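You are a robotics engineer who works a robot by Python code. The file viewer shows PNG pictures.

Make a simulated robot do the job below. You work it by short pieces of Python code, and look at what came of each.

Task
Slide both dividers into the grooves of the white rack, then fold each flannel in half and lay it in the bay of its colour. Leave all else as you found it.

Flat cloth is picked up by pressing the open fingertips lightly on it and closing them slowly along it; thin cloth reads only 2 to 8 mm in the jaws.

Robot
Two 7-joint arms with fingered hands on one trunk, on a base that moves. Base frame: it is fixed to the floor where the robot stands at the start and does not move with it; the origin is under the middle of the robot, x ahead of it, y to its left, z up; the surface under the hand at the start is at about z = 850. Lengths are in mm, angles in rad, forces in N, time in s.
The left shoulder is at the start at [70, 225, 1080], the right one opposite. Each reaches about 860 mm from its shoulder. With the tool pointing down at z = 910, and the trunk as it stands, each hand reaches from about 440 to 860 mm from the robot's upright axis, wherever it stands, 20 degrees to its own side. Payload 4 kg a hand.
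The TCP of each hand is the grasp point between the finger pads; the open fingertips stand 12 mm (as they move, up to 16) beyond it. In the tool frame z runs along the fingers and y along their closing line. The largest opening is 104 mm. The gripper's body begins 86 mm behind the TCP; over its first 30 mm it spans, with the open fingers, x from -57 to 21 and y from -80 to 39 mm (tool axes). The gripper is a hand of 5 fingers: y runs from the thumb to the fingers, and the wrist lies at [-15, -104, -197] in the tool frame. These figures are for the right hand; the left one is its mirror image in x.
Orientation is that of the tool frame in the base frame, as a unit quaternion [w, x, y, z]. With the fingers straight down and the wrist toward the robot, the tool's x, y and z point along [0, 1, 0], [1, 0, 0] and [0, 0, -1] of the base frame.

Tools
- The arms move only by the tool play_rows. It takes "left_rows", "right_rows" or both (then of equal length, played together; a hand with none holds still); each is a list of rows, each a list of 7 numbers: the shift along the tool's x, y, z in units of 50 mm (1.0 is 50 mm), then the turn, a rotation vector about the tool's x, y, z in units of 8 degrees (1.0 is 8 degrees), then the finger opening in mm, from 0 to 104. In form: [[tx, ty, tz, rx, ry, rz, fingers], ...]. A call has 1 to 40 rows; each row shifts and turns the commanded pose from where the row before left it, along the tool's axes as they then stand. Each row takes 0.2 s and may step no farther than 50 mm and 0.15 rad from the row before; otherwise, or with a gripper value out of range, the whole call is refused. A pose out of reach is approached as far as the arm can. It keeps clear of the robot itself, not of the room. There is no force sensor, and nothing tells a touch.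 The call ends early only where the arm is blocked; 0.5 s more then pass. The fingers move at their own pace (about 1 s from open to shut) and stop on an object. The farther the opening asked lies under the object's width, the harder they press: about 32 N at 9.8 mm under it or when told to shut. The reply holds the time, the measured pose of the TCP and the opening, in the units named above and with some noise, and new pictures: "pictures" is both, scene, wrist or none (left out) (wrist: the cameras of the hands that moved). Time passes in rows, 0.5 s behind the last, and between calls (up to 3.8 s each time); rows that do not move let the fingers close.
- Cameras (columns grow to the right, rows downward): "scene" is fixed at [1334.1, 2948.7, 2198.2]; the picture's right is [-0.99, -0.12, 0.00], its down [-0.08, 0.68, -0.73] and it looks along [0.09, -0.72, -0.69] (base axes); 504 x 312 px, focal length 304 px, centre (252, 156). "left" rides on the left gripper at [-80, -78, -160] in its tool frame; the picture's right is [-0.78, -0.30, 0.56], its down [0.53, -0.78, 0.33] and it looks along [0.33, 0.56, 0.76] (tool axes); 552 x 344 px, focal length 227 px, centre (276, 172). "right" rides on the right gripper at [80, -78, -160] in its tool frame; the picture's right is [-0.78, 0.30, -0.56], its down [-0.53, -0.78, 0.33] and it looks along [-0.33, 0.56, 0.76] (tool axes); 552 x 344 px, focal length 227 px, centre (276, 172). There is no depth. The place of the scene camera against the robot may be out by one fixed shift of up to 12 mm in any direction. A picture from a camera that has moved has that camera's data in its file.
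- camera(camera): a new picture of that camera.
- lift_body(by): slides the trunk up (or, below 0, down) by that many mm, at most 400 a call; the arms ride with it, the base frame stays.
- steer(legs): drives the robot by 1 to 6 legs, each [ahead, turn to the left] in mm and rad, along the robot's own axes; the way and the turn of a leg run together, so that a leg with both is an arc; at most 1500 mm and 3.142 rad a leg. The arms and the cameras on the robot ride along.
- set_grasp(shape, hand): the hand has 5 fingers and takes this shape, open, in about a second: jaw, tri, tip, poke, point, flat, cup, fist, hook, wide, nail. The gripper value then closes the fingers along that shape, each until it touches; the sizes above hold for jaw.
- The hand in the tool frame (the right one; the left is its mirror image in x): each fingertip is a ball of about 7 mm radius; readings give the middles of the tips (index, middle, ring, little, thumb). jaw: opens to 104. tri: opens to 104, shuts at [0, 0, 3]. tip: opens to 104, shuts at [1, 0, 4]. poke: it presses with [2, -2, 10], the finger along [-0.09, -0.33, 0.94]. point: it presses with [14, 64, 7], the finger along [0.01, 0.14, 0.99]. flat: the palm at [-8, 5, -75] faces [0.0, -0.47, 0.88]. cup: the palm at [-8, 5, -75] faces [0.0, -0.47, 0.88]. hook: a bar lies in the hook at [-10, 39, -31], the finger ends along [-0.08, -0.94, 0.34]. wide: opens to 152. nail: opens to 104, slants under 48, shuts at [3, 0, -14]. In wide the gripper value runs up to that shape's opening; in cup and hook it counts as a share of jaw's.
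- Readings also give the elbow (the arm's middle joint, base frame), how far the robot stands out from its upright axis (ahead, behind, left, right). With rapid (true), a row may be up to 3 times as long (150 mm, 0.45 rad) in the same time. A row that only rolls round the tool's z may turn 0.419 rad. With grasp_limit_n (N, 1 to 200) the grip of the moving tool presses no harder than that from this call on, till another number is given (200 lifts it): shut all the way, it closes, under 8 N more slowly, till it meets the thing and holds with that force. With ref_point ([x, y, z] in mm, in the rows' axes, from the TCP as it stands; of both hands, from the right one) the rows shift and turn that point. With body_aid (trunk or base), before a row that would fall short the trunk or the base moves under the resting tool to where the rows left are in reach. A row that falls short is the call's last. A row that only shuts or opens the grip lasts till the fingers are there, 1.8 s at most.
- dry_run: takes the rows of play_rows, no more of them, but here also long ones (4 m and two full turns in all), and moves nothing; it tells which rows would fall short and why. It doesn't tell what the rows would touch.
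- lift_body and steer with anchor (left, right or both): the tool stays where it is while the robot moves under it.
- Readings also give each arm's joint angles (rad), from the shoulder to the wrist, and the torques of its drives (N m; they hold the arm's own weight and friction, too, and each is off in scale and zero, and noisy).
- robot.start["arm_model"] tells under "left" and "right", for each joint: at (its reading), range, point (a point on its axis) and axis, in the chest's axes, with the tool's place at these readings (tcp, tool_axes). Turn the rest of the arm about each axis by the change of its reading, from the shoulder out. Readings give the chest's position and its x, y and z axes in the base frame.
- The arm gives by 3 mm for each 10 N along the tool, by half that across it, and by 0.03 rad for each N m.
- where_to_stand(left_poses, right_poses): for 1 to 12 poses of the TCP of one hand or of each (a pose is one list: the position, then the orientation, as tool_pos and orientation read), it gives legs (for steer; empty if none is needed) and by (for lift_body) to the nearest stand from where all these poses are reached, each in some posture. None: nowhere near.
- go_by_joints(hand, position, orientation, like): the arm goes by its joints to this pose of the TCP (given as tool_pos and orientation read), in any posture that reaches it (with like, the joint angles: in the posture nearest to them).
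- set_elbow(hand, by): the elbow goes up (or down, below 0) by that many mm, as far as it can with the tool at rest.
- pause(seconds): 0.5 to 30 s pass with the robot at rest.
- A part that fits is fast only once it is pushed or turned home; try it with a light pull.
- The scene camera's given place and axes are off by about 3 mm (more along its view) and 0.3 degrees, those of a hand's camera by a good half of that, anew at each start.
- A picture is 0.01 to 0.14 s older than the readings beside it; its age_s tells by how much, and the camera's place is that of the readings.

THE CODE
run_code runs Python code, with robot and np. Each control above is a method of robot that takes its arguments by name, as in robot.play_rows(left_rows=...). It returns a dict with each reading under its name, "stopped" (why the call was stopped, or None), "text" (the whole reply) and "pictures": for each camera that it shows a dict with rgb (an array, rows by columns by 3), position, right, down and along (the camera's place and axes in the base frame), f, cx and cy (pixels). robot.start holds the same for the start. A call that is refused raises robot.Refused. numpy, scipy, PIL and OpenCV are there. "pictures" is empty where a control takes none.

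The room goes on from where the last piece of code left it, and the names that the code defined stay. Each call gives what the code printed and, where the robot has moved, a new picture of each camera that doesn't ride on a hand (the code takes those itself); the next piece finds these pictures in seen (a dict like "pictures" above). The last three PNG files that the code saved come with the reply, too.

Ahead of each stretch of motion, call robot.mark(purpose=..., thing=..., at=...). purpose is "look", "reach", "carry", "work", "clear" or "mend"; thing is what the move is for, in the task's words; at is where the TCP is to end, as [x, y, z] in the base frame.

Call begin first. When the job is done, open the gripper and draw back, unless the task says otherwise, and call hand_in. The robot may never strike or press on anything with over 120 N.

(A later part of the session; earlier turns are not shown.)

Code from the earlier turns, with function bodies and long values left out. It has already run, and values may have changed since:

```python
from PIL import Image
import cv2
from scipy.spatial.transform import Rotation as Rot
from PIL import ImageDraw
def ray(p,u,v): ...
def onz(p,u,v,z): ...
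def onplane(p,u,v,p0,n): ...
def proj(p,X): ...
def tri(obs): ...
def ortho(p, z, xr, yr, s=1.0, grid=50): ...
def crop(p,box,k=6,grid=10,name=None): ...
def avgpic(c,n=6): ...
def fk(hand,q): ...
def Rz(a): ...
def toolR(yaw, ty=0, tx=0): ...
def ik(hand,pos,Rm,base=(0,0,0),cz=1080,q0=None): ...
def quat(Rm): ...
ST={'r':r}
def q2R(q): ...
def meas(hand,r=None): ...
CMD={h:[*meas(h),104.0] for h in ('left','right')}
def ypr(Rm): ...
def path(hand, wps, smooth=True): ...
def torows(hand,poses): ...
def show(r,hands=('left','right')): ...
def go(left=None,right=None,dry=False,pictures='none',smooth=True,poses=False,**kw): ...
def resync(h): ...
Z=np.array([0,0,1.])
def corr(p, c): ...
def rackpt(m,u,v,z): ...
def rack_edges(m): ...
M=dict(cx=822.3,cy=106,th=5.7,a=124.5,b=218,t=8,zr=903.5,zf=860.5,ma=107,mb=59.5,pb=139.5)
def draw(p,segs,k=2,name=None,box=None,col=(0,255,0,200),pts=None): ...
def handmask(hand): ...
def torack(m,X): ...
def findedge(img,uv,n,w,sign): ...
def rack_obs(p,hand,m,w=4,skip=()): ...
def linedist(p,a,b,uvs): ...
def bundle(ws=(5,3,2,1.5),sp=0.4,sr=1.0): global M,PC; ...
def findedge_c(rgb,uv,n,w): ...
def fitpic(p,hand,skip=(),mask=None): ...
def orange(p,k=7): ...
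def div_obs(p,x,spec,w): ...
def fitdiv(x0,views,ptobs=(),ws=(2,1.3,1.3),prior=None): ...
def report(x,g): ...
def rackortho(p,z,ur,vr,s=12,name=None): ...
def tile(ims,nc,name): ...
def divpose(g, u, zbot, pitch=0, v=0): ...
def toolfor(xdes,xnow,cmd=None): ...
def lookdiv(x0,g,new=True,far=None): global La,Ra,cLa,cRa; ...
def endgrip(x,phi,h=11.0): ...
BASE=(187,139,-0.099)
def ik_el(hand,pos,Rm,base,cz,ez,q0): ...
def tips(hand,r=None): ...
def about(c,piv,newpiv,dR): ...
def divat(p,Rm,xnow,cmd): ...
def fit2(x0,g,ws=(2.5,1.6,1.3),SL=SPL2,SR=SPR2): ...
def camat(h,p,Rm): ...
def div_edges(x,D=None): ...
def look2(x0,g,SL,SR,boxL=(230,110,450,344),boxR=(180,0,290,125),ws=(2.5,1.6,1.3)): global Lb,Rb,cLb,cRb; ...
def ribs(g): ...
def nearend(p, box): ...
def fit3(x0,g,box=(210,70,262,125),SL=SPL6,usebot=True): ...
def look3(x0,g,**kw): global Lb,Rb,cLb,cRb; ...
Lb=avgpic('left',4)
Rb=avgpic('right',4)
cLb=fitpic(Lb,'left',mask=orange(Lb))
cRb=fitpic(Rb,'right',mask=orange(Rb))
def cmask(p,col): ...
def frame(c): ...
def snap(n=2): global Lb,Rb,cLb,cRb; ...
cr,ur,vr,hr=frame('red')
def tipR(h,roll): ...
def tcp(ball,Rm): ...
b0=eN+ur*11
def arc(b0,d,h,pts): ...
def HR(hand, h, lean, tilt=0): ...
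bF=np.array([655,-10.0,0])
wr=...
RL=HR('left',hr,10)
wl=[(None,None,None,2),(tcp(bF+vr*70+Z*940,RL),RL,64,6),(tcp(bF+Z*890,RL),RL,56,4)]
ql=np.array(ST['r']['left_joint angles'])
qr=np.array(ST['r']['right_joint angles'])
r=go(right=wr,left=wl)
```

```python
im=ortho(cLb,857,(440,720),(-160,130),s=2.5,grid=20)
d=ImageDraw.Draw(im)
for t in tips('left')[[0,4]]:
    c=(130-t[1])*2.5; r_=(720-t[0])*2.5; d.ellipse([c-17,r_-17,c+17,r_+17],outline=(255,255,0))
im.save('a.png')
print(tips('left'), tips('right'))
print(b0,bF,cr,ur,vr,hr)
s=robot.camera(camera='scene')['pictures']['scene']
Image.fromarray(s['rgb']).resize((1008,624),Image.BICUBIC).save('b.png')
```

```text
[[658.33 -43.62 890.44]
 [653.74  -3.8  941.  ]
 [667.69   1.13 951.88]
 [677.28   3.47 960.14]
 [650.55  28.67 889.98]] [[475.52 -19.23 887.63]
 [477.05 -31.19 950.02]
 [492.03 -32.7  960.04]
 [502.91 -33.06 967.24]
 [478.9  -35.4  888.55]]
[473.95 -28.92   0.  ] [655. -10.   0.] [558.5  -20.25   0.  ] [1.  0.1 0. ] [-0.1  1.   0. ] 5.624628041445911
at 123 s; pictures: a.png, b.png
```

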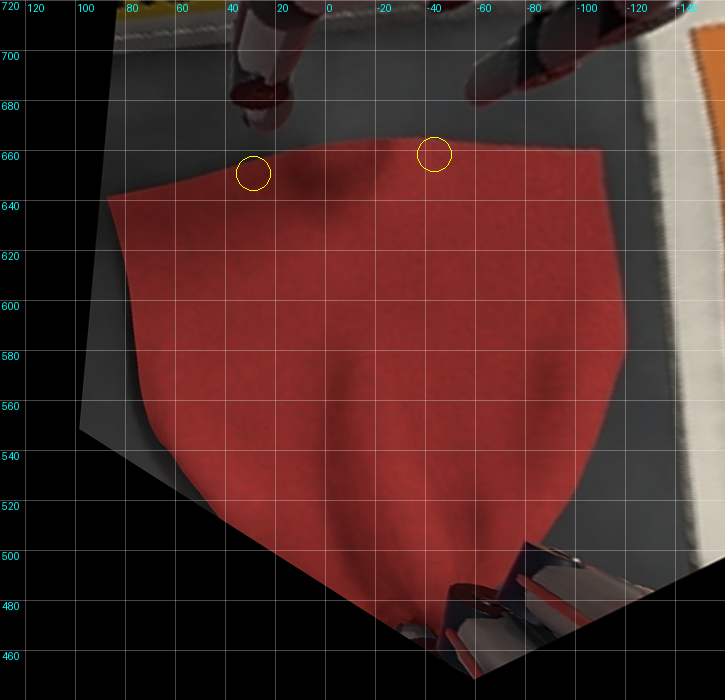

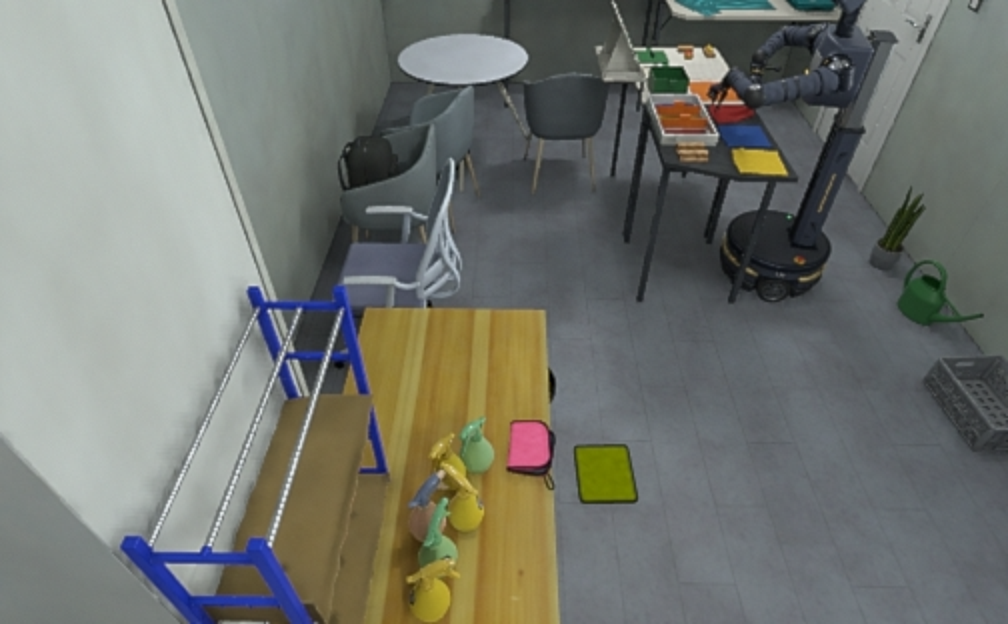

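```python
robot.mark(purpose='reach',thing='red flannel',at=[649,-12,863])
bl=np.array([649,-13.7,0.])
r=go(left=[(tcp(bl+[0,0,868],RL),RL,56,3),(tcp(bl+[0,0,860],RL),RL,56,3),(None,None,0,10),(None,None,0,1)],grasp_limit_n=15)
print(tips('left')[[0,4]])
snap(2)
```

```text
t 128.7 stopped None
left [648.7 -14.3 863.5] [-84.15  10.28  -1.1 ] grip 11.3 err [ 0.31 -0.59  0.05] q [1.278, 0.284, -1.669, 1.705, 0.991, -0.796, 0.155] tq [14.71, -1.2, 7.07, 1.46, -0.5, 0.53, -0.04] elbow [595.6, 398.2, 1107.3]
[[649.16 -23.43 862.17]
 [647.82  -5.87 861.91]]
at 131 s; pictures: scene, a.png, b.png
```

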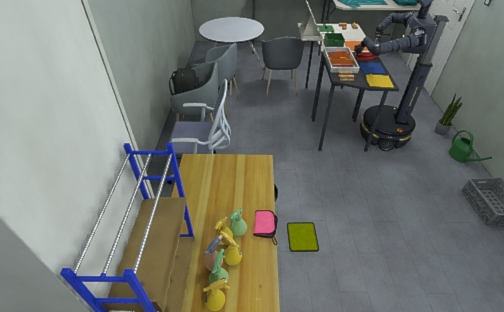

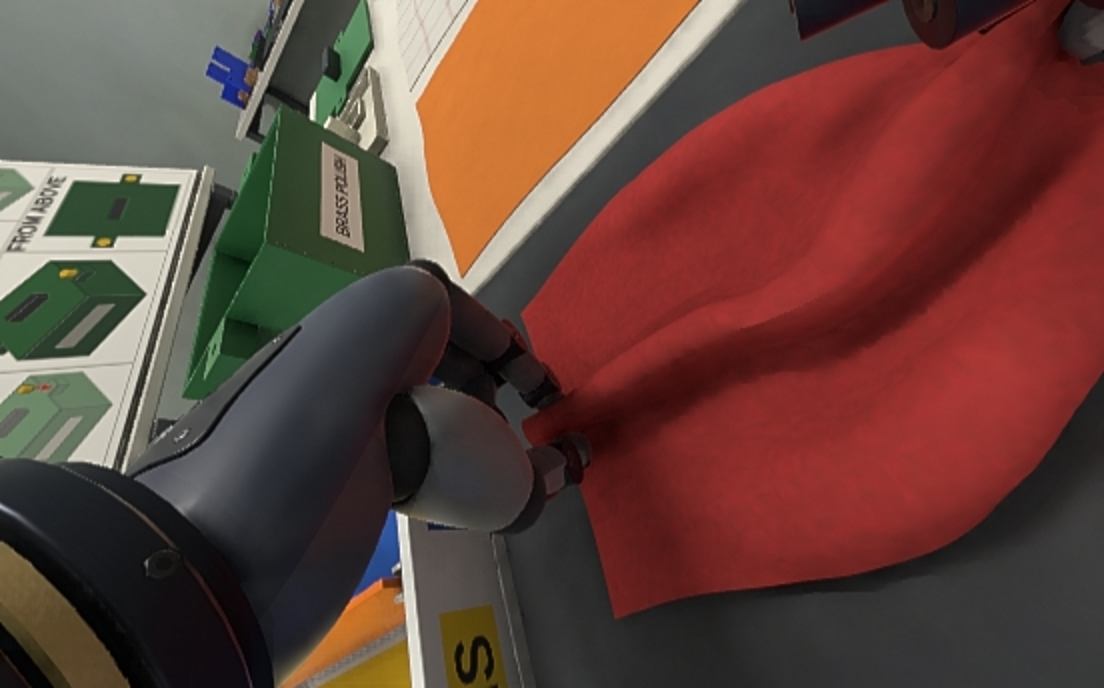

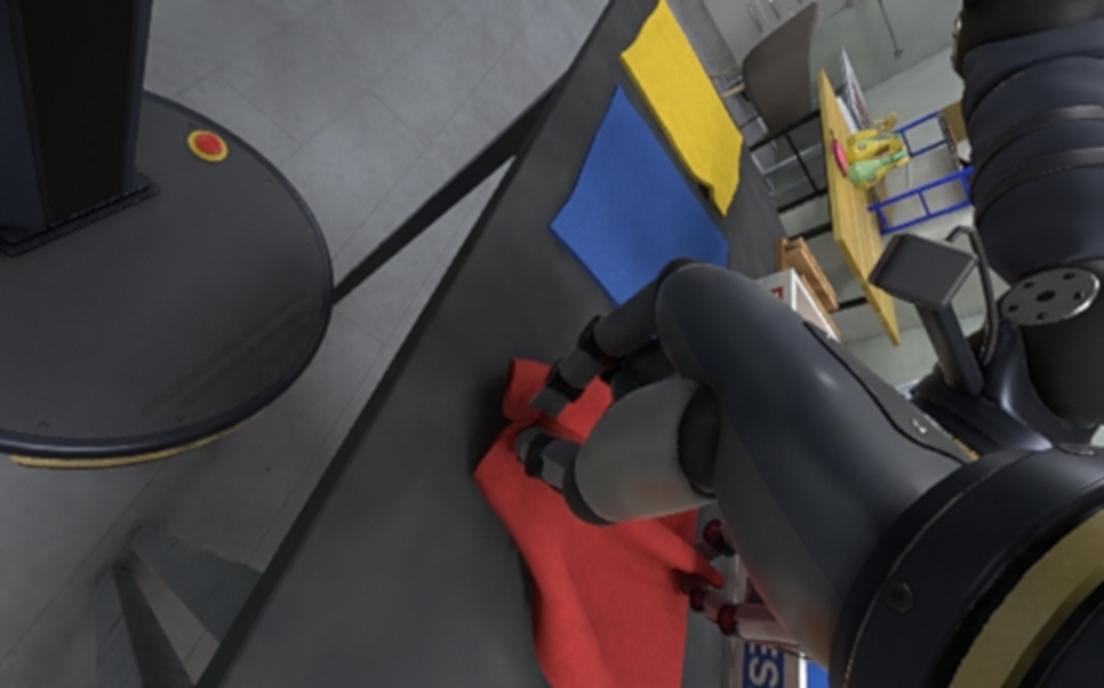

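```python
RR=HR('right',hr,10)
cm=np.array([563,-21,0.])
def pair(c,z,half=88,h=hr,lean=10,tilt=0,far='left'):
    u=np.array([np.cos(np.radians(h)),np.sin(np.radians(h)),0])
    Rl=HR('left',h,lean,tilt);Rr=HR('right',h,lean,tilt)
    c=np.array([c[0],c[1],z],float); s=1 if far=='left' else -1
    offL=np.array([0,-1.0,0]); offR=np.array([-1,-0.5,-2.0])
    return (tcp(c+s*half*u+offL,Rl),Rl),(tcp(c-s*half*u+offR,Rr),Rr)
A1=pair(cm,915,87);A2=pair(cm,1030,88)
L=[(A1[0][0],A1[0][1],0,4),(A2[0][0],A2[0][1],0,6)];Rw=[(A1[1][0],A1[1][1],0,4),(A2[1][0],A2[1][1],0,6)]
print(L[0][0],Rw[0][0])
rr=go(left=L,right=Rw,dry=True)
```

```text
[648.97 -13.48 918.45] [474.82 -30.13 916.45]
every row is in reach
left fingertips at the last pose, as now bent (base frame): [[650.0, -23.0, 1031.0], [647.0, -11.0, 1092.0], [662.0, -6.0, 1102.0], [673.0, -5.0, 1108.0], [649.0, -6.0, 1031.0]]
right fingertips at the last pose, as now bent (base frame): [[471.0, -21.0, 1032.0], [473.0, -32.0, 1094.0], [488.0, -34.0, 1103.0], [499.0, -34.0, 1110.0], [475.0, -37.0, 1032.0]]
at 135 s; pictures: scene
```

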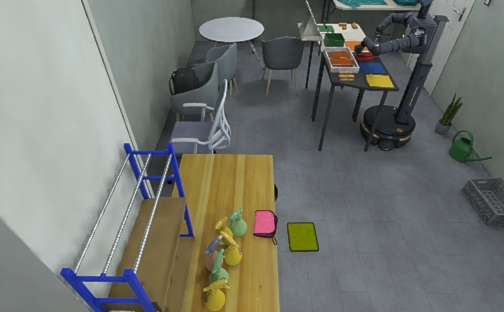

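```python
robot.mark(purpose='work',thing='red flannel',at=[649,-13,1033])
r=go(left=L,right=Rw)
print(tips('left')[[0,4]],tips('right')[[0,4]])
snap(2)
s=robot.camera(camera='scene')['pictures']['scene']
crop(s,(320,10,420,100),k=8,grid=0,name='c.png')
```

```text
t 139.0 stopped None
left [ 649.5  -14.4 1031. ] [-84.03  10.28  -1.11] grip 11.3 err [-0.47 -1.01 -2.45] q [1.545, 0.297, -1.471, 1.796, 1.309, -1.028, 0.131] tq [15.4, -0.57, 8.18, 0.19, -0.44, 0.67, -0.03] elbow [605.5, 400.6, 1198.6]
right [ 474.6  -29.3 1033. ] [95.22 -9.8  -0.82] grip 10.8 err [0.78 0.93 1.55] q [1.051, 1.192, -0.881, 2.51, 1.815, -1.187, -0.574] tq [5.76, 5.34, 4.17, -0.19, 0.48, 0.48, 0.32] elbow [327.8, -404.8, 1147.1]
[[ 649.98  -23.52 1029.67]
 [ 648.12   -6.84 1028.61]] [[ 471.31  -20.82 1029.85]
 [ 474.67  -37.   1030.75]]
at 142 s; pictures: scene, a.png, b.png, c.png
```

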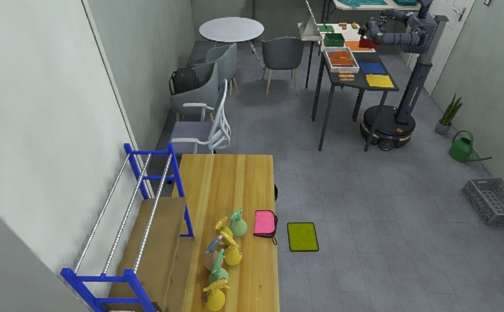

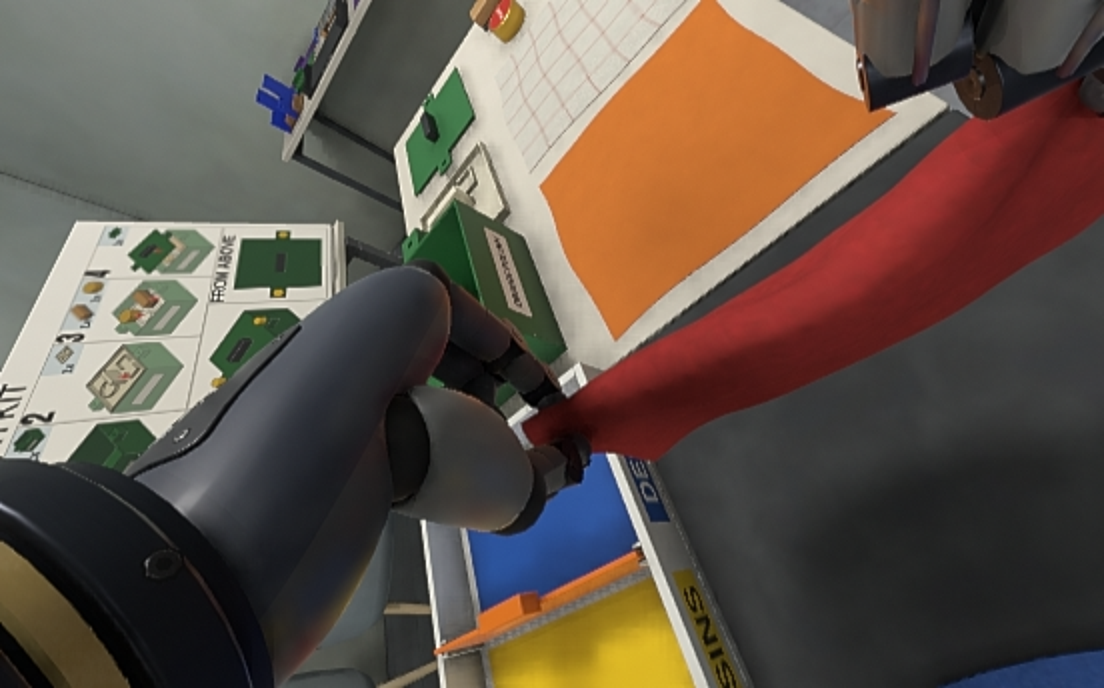

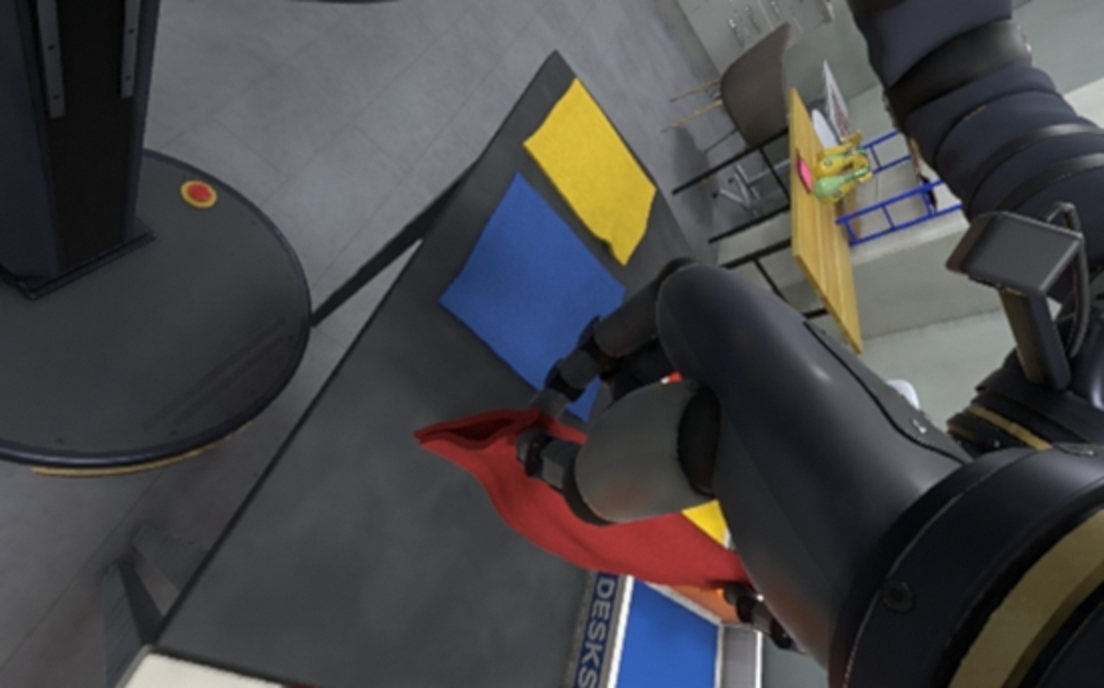

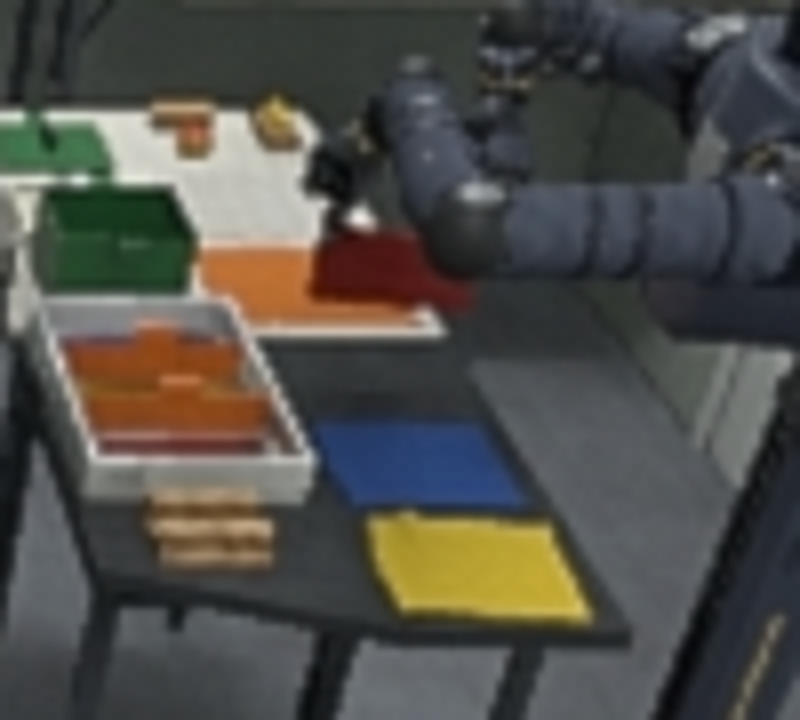

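```python
def onplane(p,uv,P0,n):
    d=p['along']+p['right']*(uv[0]-p['cx'])/p['f']+p['down']*(uv[1]-p['cy'])/p['f']
    return p['position']+d*((P0-p['position'])@n)/(d@n)
cmid=(tips('left')[[0,4]].mean(0)+tips('right')[[0,4]].mean(0))/2
print(cmid)
for nm,p,uv in (('near corner R',cRb,(415/2,437/2)),('far corner L',cLb,(655/2,460/2)),('L edge',cLb,(900/2,340/2)),('L edge2',cLb,(1100/2,215/2))):
    for dv in (-10,0,10):
        X=onplane(p,uv,cmid+dv*vr,vr); print(nm,dv,X,(X-cmid)@ur)
for uv in ((320+313/8,10+295/8),(320+473/8,10+308/8),(320+322/8,10+235/8)):
    print(onplane(s,uv,cmid,vr))
def vortho(p,P0,u,ur_=(-160,160),zr=(850,1070),s=2.5,grid=20):
    us=np.arange(ur_[0],ur_[1],1/s); zs=np.arange(zr[1],zr[0],-1/s)
    UU,ZZ=np.meshgrid(us,zs); W=P0[None,None,:]*[1,1,0]+UU[...,None]*u+ZZ[...,None]*np.array([0,0,1.])
    uv=proj(p,W).astype(np.float32); uv[((W-p['position'])@p['along'])<=1]=-100
    im=Image.fromarray(cv2.remap(p['rgb'],uv[...,0]-0.5,uv[...,1]-0.5,cv2.INTER_CUBIC)); d=ImageDraw.Draw(im,'RGBA')
    for x in range(int(np.ceil(ur_[0]/grid))*grid,ur_[1],grid):
        c=(x-ur_[0])*s; d.line([(c,0),(c,im.height)],fill=(255,255,255,60)); d.text((c+2,2),str(x),fill=(0,255,255))
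    for z in range(int(np.ceil(zr[0]/grid))*grid,zr[1],grid):
        c=(zr[1]-z)*s; d.line([(0,c),(im.width,c)],fill=(255,255,255,60)); d.text((2,c),str(z),fill=(0,255,255))
    return im
vortho(cLb,cmid,ur).save('a.png'); vortho(cRb,cmid,ur).save('b.png')
sa=avgpic('scene',4); vortho(sa,cmid,ur).save('c.png')
```

```text
[ 561.02  -22.05 1029.72]
near corner R -10 [451.34 -42.9  972.13] -111.20315541770704
near corner R 0 [462.08 -31.79 942.48] -99.42006106359818
near corner R 10 [472.83 -20.68 912.82] -87.63696670948947
far corner L -10 [677.3  -20.64 914.3 ] 115.854559220708
far corner L 0 [661.2  -12.18 943.88] 100.65939911920181
far corner L 10 [645.1   -3.72 973.45] 85.46423901769575
L edge -10 [532.53 -34.9  877.04] -29.615135578570367
L edge 0 [532.97 -24.81 910.87] -28.184509645249054
L edge 10 [533.42 -14.72 944.7 ] -26.75388371192774
L edge2 -10 [446.35 -43.39 889.76] -116.2161667734145
L edge2 0 [456.64 -32.33 922.14] -104.88787647070286
L edge2 10 [466.93 -21.27 954.52] -93.55958616799126
[642.49 -14.02 947.31]
[447.22 -33.26 932.83]
[ 649.4   -13.34 1020.41]
at 148 s; pictures: a.png, b.png, c.png
```

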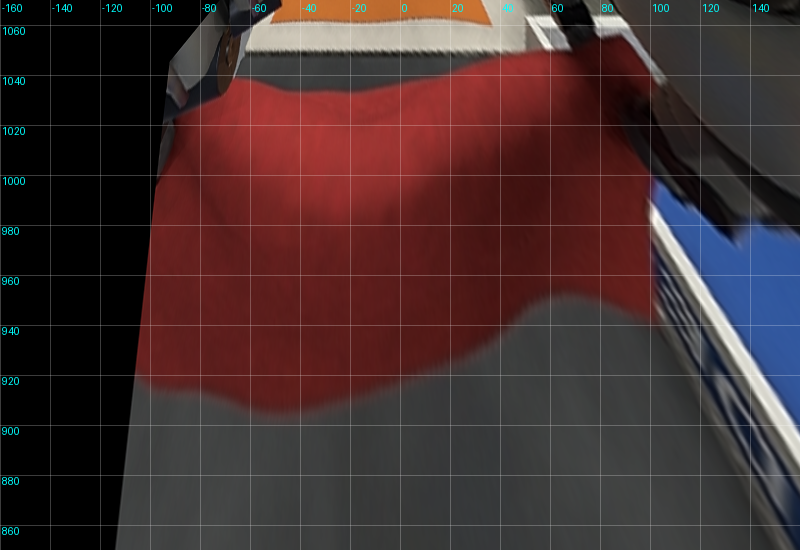

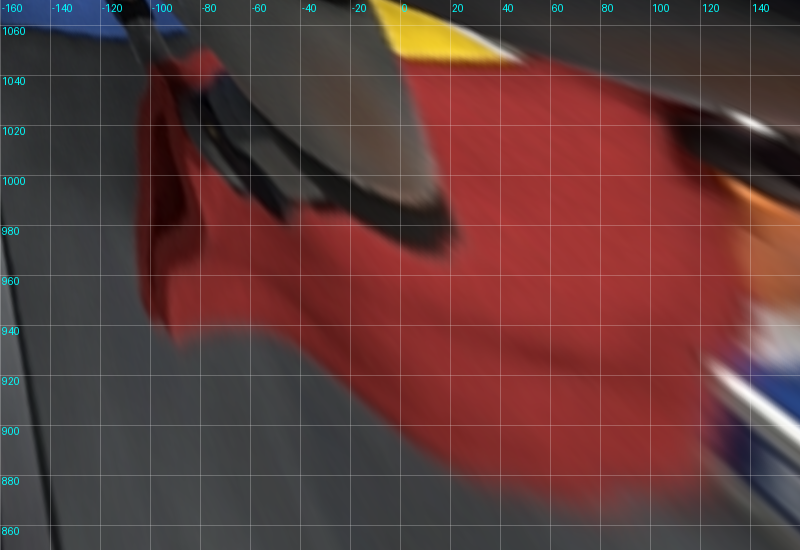

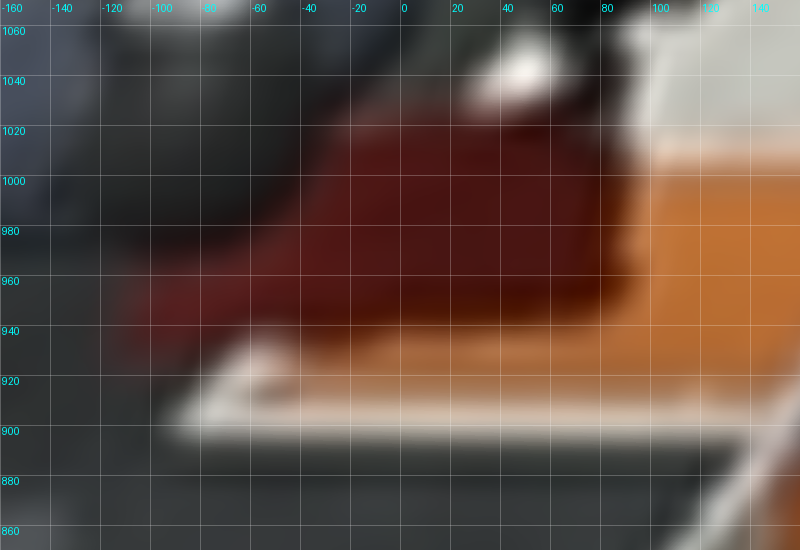

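```python
hM=5.75
def bay(u,v,z,half=90,lean=10,tilt=0,far='left',h=None):
    c=rackpt(M,u,v,z); return pair(c,z,half,hM if h is None else h,lean,tilt,far)
def both(seq):
    # seq: list of (pairpose,grip,n)
    return dict(left=[(p[0][0],p[0][1],g,n) for p,g,n in seq],right=[(p[1][0],p[1][1],g,n) for p,g,n in seq])
print(torack(M,cmid))
carry=[(bay(-150,40,1048,89),0,7),(bay(-25,98,1048),0,5),(bay(0,100,1020),0,3)]
lay=[(bay(0,96,965),0,3),(bay(0,125,940),0,3),(bay(0,155,908),0,3),(bay(0,176,877),0,3)]
rr=go(**both(carry+lay),dry=True)
for p,g,n in carry+lay:
    o=[]
    for i,h in enumerate(('left','right')):
        q,e,el,w=ik_el(h,p[i][0],p[i][1],BASE,1200,1150,np.array(ST['r'][h+'_joint angles'])); o.append((round(e,1),el.round(),w.round()))
    print(o)
```

```text
[-273.78 -102.2  1029.72]
every row is in reach
left fingertips at the last pose, as now bent (base frame): [[894.0, 282.0, 877.0], [891.0, 294.0, 939.0], [906.0, 298.0, 949.0], [917.0, 300.0, 955.0], [892.0, 299.0, 878.0]]
right fingertips at the last pose, as now bent (base frame): [[712.0, 282.0, 879.0], [714.0, 270.0, 941.0], [729.0, 269.0, 951.0], [740.0, 269.0, 958.0], [716.0, 265.0, 879.0]]
[(np.float64(0.0), array([ 574.,  496., 1150.]), array([ 728.,  244., 1247.])), (np.float64(0.0), array([ 505., -275., 1150.]), array([ 571.,   14., 1245.]))]
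[(np.float64(0.0), array([ 589.,  458., 1150.]), array([ 847.,  315., 1247.])), (np.float64(0.0), array([ 550., -177., 1150.]), array([ 689.,   84., 1245.]))]
[(np.float64(0.0), array([ 594.,  441., 1150.]), array([ 872.,  319., 1219.])), (np.float64(0.0), array([ 552., -169., 1150.]), array([ 713.,   88., 1217.]))]
[(np.float64(0.0), array([ 592.,  449., 1150.]), array([ 872.,  315., 1164.])), (np.float64(0.0), array([ 549., -179., 1150.]), array([ 714.,   84., 1162.]))]
[(np.float64(0.0), array([ 585.,  469., 1150.]), array([ 869.,  344., 1139.])), (np.float64(0.0), array([ 555., -155., 1150.]), array([ 711.,  113., 1137.]))]
[(np.float64(0.0), array([ 579.,  484., 1150.]), array([ 866.,  374., 1107.])), (np.float64(0.0), array([ 559., -126., 1150.]), array([ 708.,  143., 1105.]))]
[(np.float64(0.0), array([ 577.,  488., 1150.]), array([ 864.,  395., 1076.])), (np.float64(0.0), array([ 561., -100., 1150.]), array([ 706.,  164., 1074.]))]
at 153 s; pictures: scene
```

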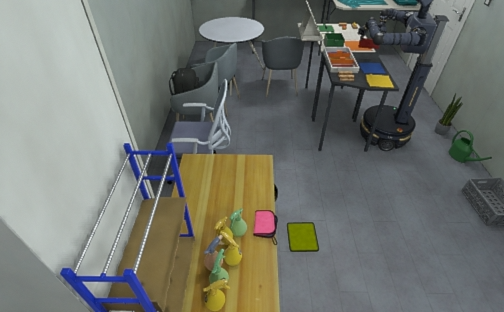

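```python
robot.mark(purpose='carry',thing='red flannel',at=[float(x) for x in lay[-1][0][0][0].round()])
r=go(**both(carry))
print([torack(M,t).round(1) for t in tips('left')[[0,4]]],[torack(M,t).round(1) for t in tips('right')[[0,4]]])
snap(2)
s=avgpic('scene',2)
crop(s,(310,10,410,100),k=8,grid=0,name='c.png')
```

```text
t 157.3 stopped None
left [ 899.4  215.5 1023. ] [-84.15  10.28  -1.1 ] grip 11.4 err [-2.7   0.92 -0.45] q [1.482, 0.473, -1.292, 0.925, 1.824, -1.203, -1.056] tq [19.85, 0.35, 6.48, 1.55, 0.32, 0.5, -0.03] elbow [594.7, 457.9, 1178.9]
right [ 723.3  197.2 1023.6] [ 95.46 -10.03  -0.67] grip 10.8 err [1.29 0.25 2.15] q [1.333, 0.166, -1.168, 1.417, 1.522, -1.25, -0.67] tq [14.56, 1.68, 7.2, 2.06, 0.52, 0.57, 0.31] elbow [551.4, -158.7, 1131.4]
[array([  86.8,   90.6, 1020.2]), array([  86. ,  107.9, 1021.7])] [array([ -92.8,  108.4, 1020.4]), array([ -91. ,   92. , 1021.4])]
at 161 s; pictures: scene, a.png, b.png, c.png
```

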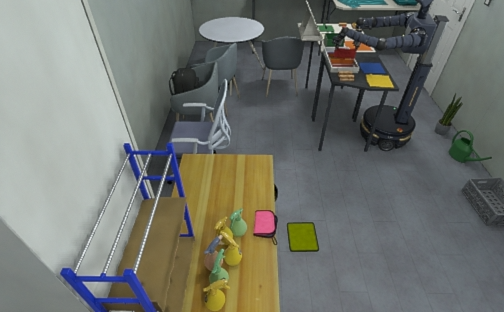

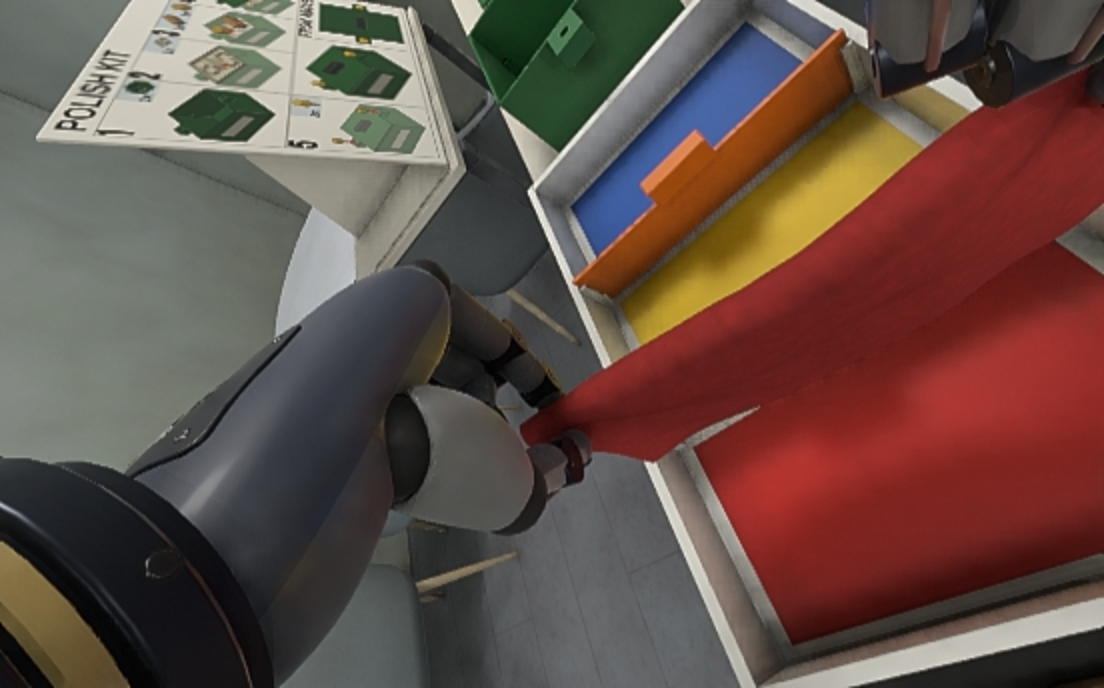

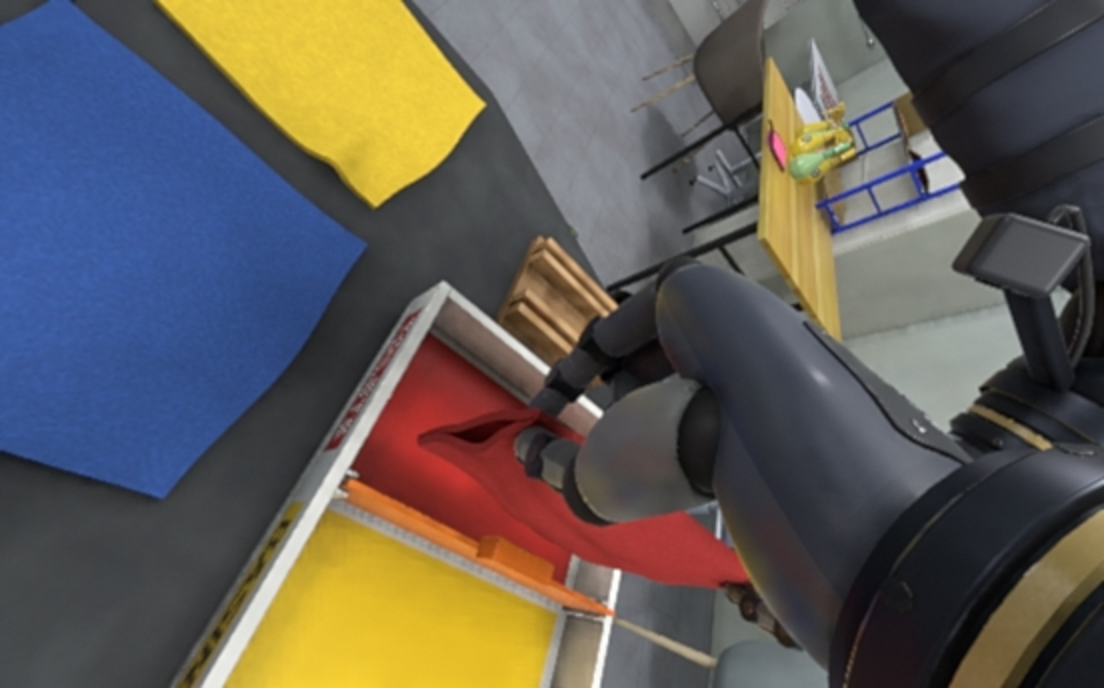

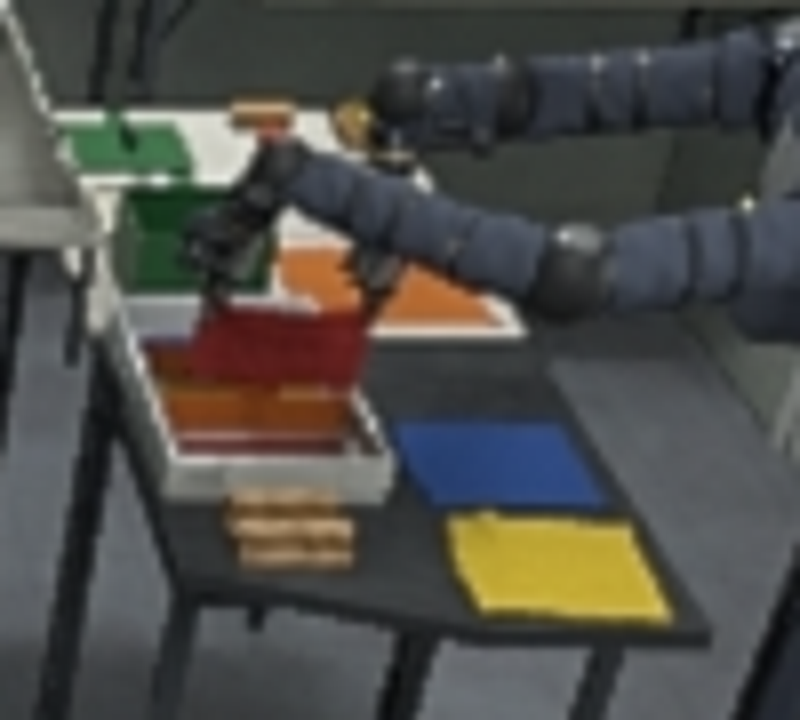

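```python
lay=[(bay(2,96,962),0,3),(bay(2,127,936),0,3),(bay(2,157,906),0,3),(bay(2,176,878),0,3)]
r=go(**both(lay))
print([torack(M,t).round(1) for t in tips('left')[[0,4]]],[torack(M,t).round(1) for t in tips('right')[[0,4]]])
snap(2)
```

```text
t 168.9 stopped None
left [895.4 290.7 881.2] [-84.15  10.28  -1.1 ] grip 11.4 err [-1.07  0.3  -0.25] q [1.23, 0.56, -1.257, 0.85, 1.859, -1.082, -1.346] tq [19.02, 1.81, 6.12, 1.89, 0.38, 0.25, -0.01] elbow [570.0, 489.0, 1113.7]
right [717.9 273.  881.9] [ 95.46 -10.03  -0.67] grip 10.8 err [1.52 0.23 2.45] q [1.133, -0.026, -1.311, 1.189, 1.356, -1.019, -0.757] tq [14.47, -0.4, 5.96, 3.61, 0.7, 0.49, 0.35] elbow [537.2, -94.2, 1064.8]
[array([ 90.4, 165.8, 878.4]), array([ 89.6, 183.1, 879.9])] [array([-90.6, 184.4, 878.7]), array([-88.8, 168. , 879.7])]
at 171 s; pictures: scene, a.png, b.png
```

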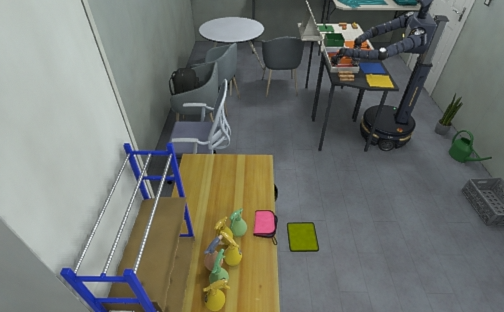

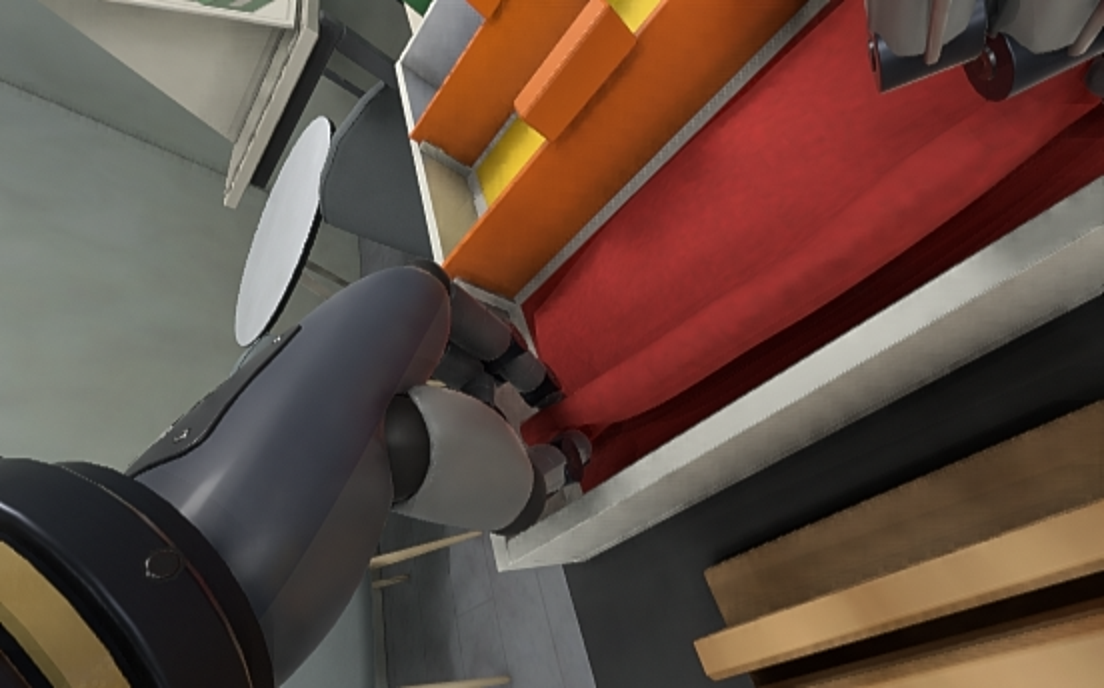

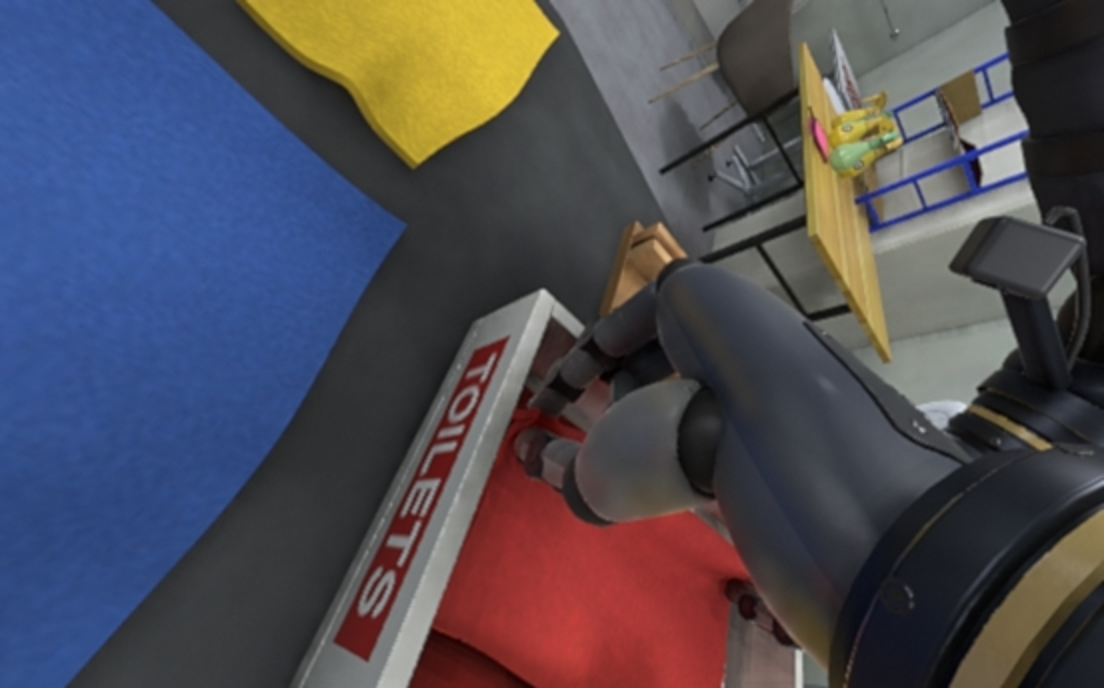

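```python
a=rackortho(cLb,869,(-130,130),(60,225),s=3); b=rackortho(cRb,869,(-130,130),(60,225),s=3)
im=Image.new('RGB',(a.width*2+10,a.height)); im.paste(a,(0,0)); im.paste(b,(a.width+10,0)); im.save('a.png')
```

```text
at 171 s; pictures: a.png
```

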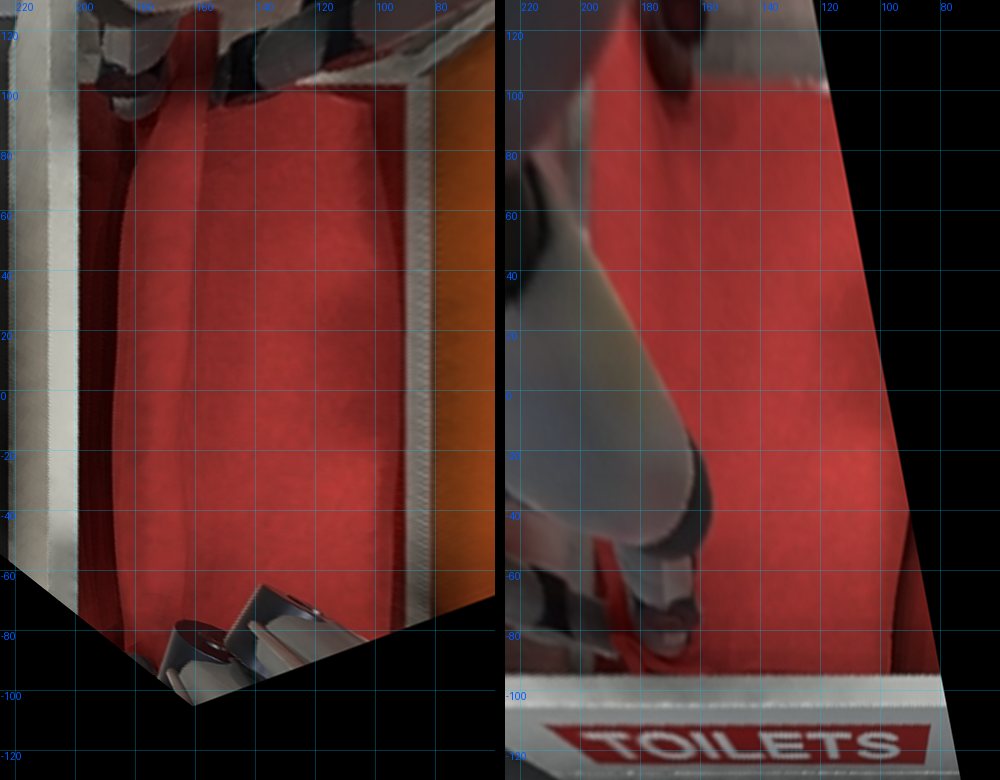

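```python
robot.mark(purpose='clear',thing='red flannel',at=[float(x) for x in bay(2,170,960)[0][0].round()])
r=go(**both([(bay(2,175,876),16,1),(bay(2,171,876),30,2),(bay(2,171,900),32,3),(bay(2,165,965),44,3)]))
snap(2)
a=rackortho(cLb,869,(-130,130),(60,225),s=3); b=rackortho(cRb,869,(-130,130),(60,225),s=3)
im=Image.new('RGB',(a.width*2+10,a.height)); im.paste(a,(0,0)); im.paste(b,(a.width+10,0)); im.save('c.png')
```

```text
t 173.9 stopped None
left [895.4 281.6 969. ] [-84.04  10.17  -0.99] grip 43.1 err [-2.17  2.15  0.55] q [1.379, 0.597, -1.286, 0.956, 1.862, -1.168, -1.194] tq [18.38, 0.48, 6.74, 1.42, 0.44, 0.37, -0.11] elbow [573.9, 495.3, 1150.5]
right [720.1 261.9 969.8] [95.35 -9.91 -0.69] grip 44.0 err [2.61 0.08 3.35] q [1.271, 0.012, -1.248, 1.293, 1.426, -1.141, -0.661] tq [14.66, -0.09, 6.98, 2.13, 0.61, 0.5, 0.25] elbow [554.3, -110.4, 1108.8]
at 174 s; pictures: scene, a.png, b.png, c.png
```

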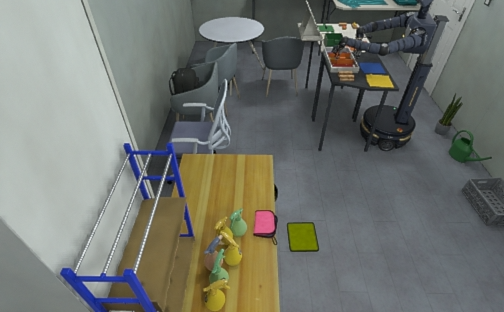

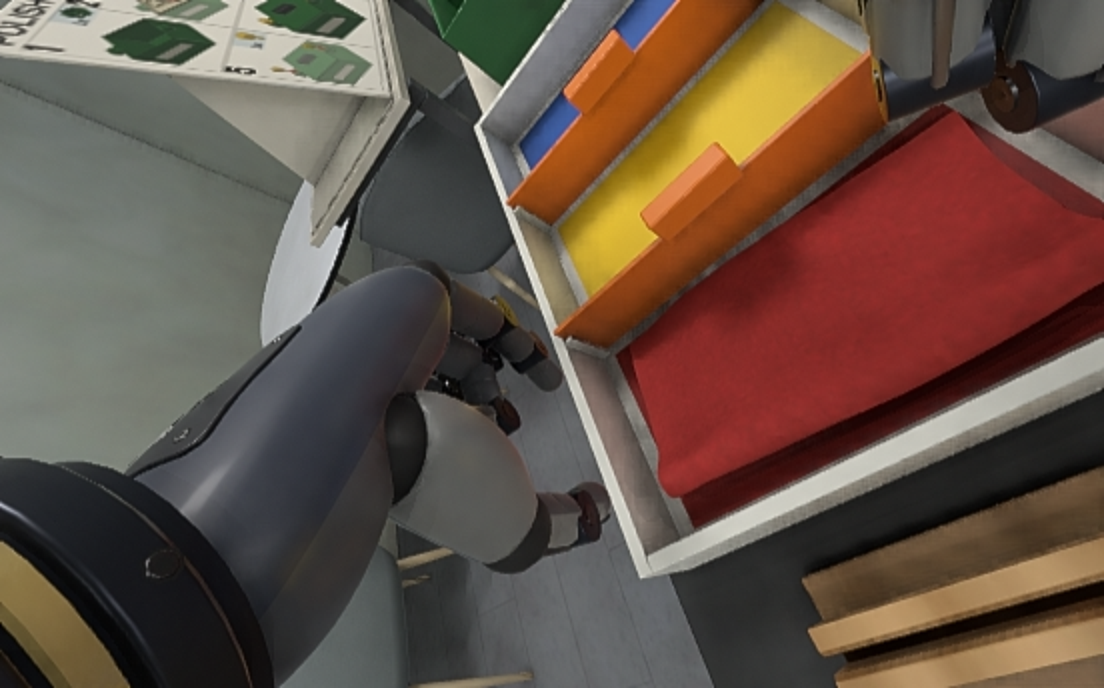

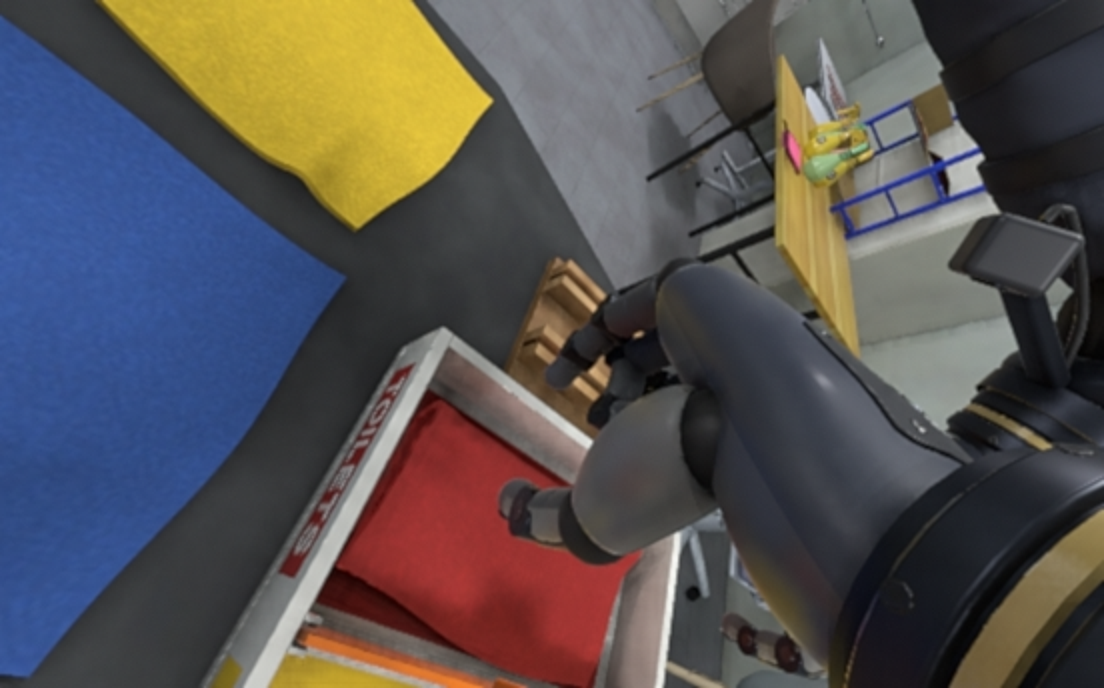

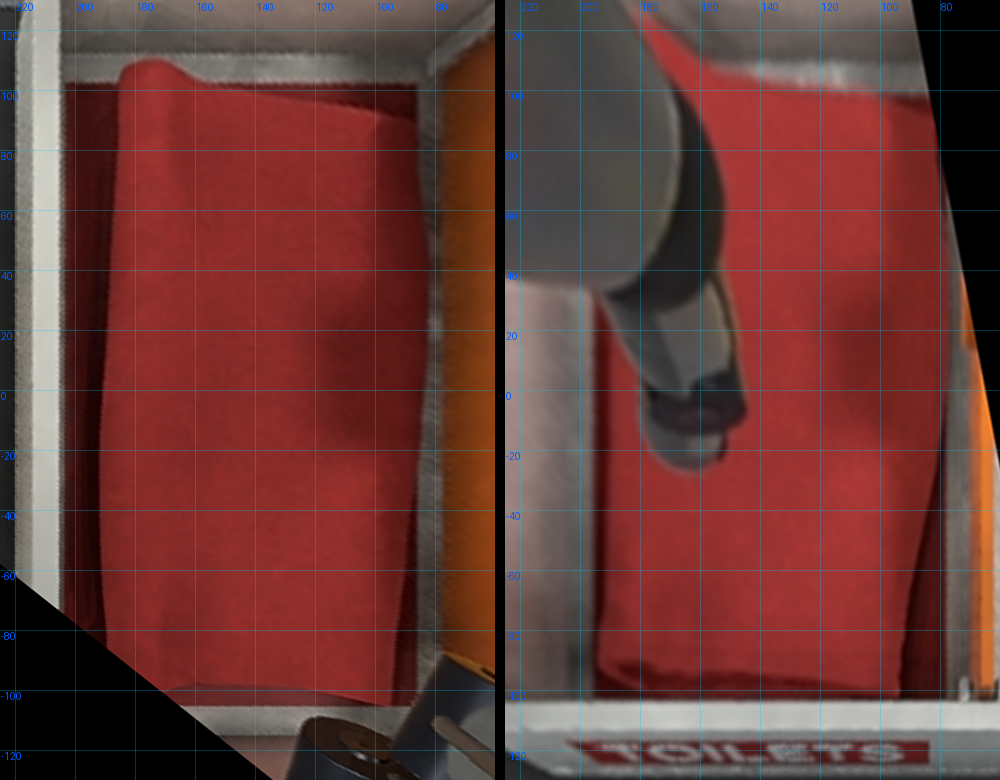

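```python
snap(6)
def enh(im,lo=40,hi=190):
    a=np.array(im).astype(float); a=np.clip((a[...,0]-lo)/(hi-lo),0,1)*255; return Image.fromarray(a.astype(np.uint8))
crop(Lb,(290,30,552,280),k=4,grid=0,name='a.png')
crop(Rb,(150,180,340,344),k=6,grid=0,name='b.png')
a=rackortho(cLb,870,(-120,120),(65,215),s=3.5); b=rackortho(cRb,870,(-120,120),(65,215),s=3.5)
im=Image.new('L',(a.width*2+10,a.height)); im.paste(enh(a,50,160),(0,0)); im.paste(enh(b,70,200),(a.width+10,0)); im.save('c.png')
```

```text
at 174 s; pictures: a.png, b.png, c.png
```

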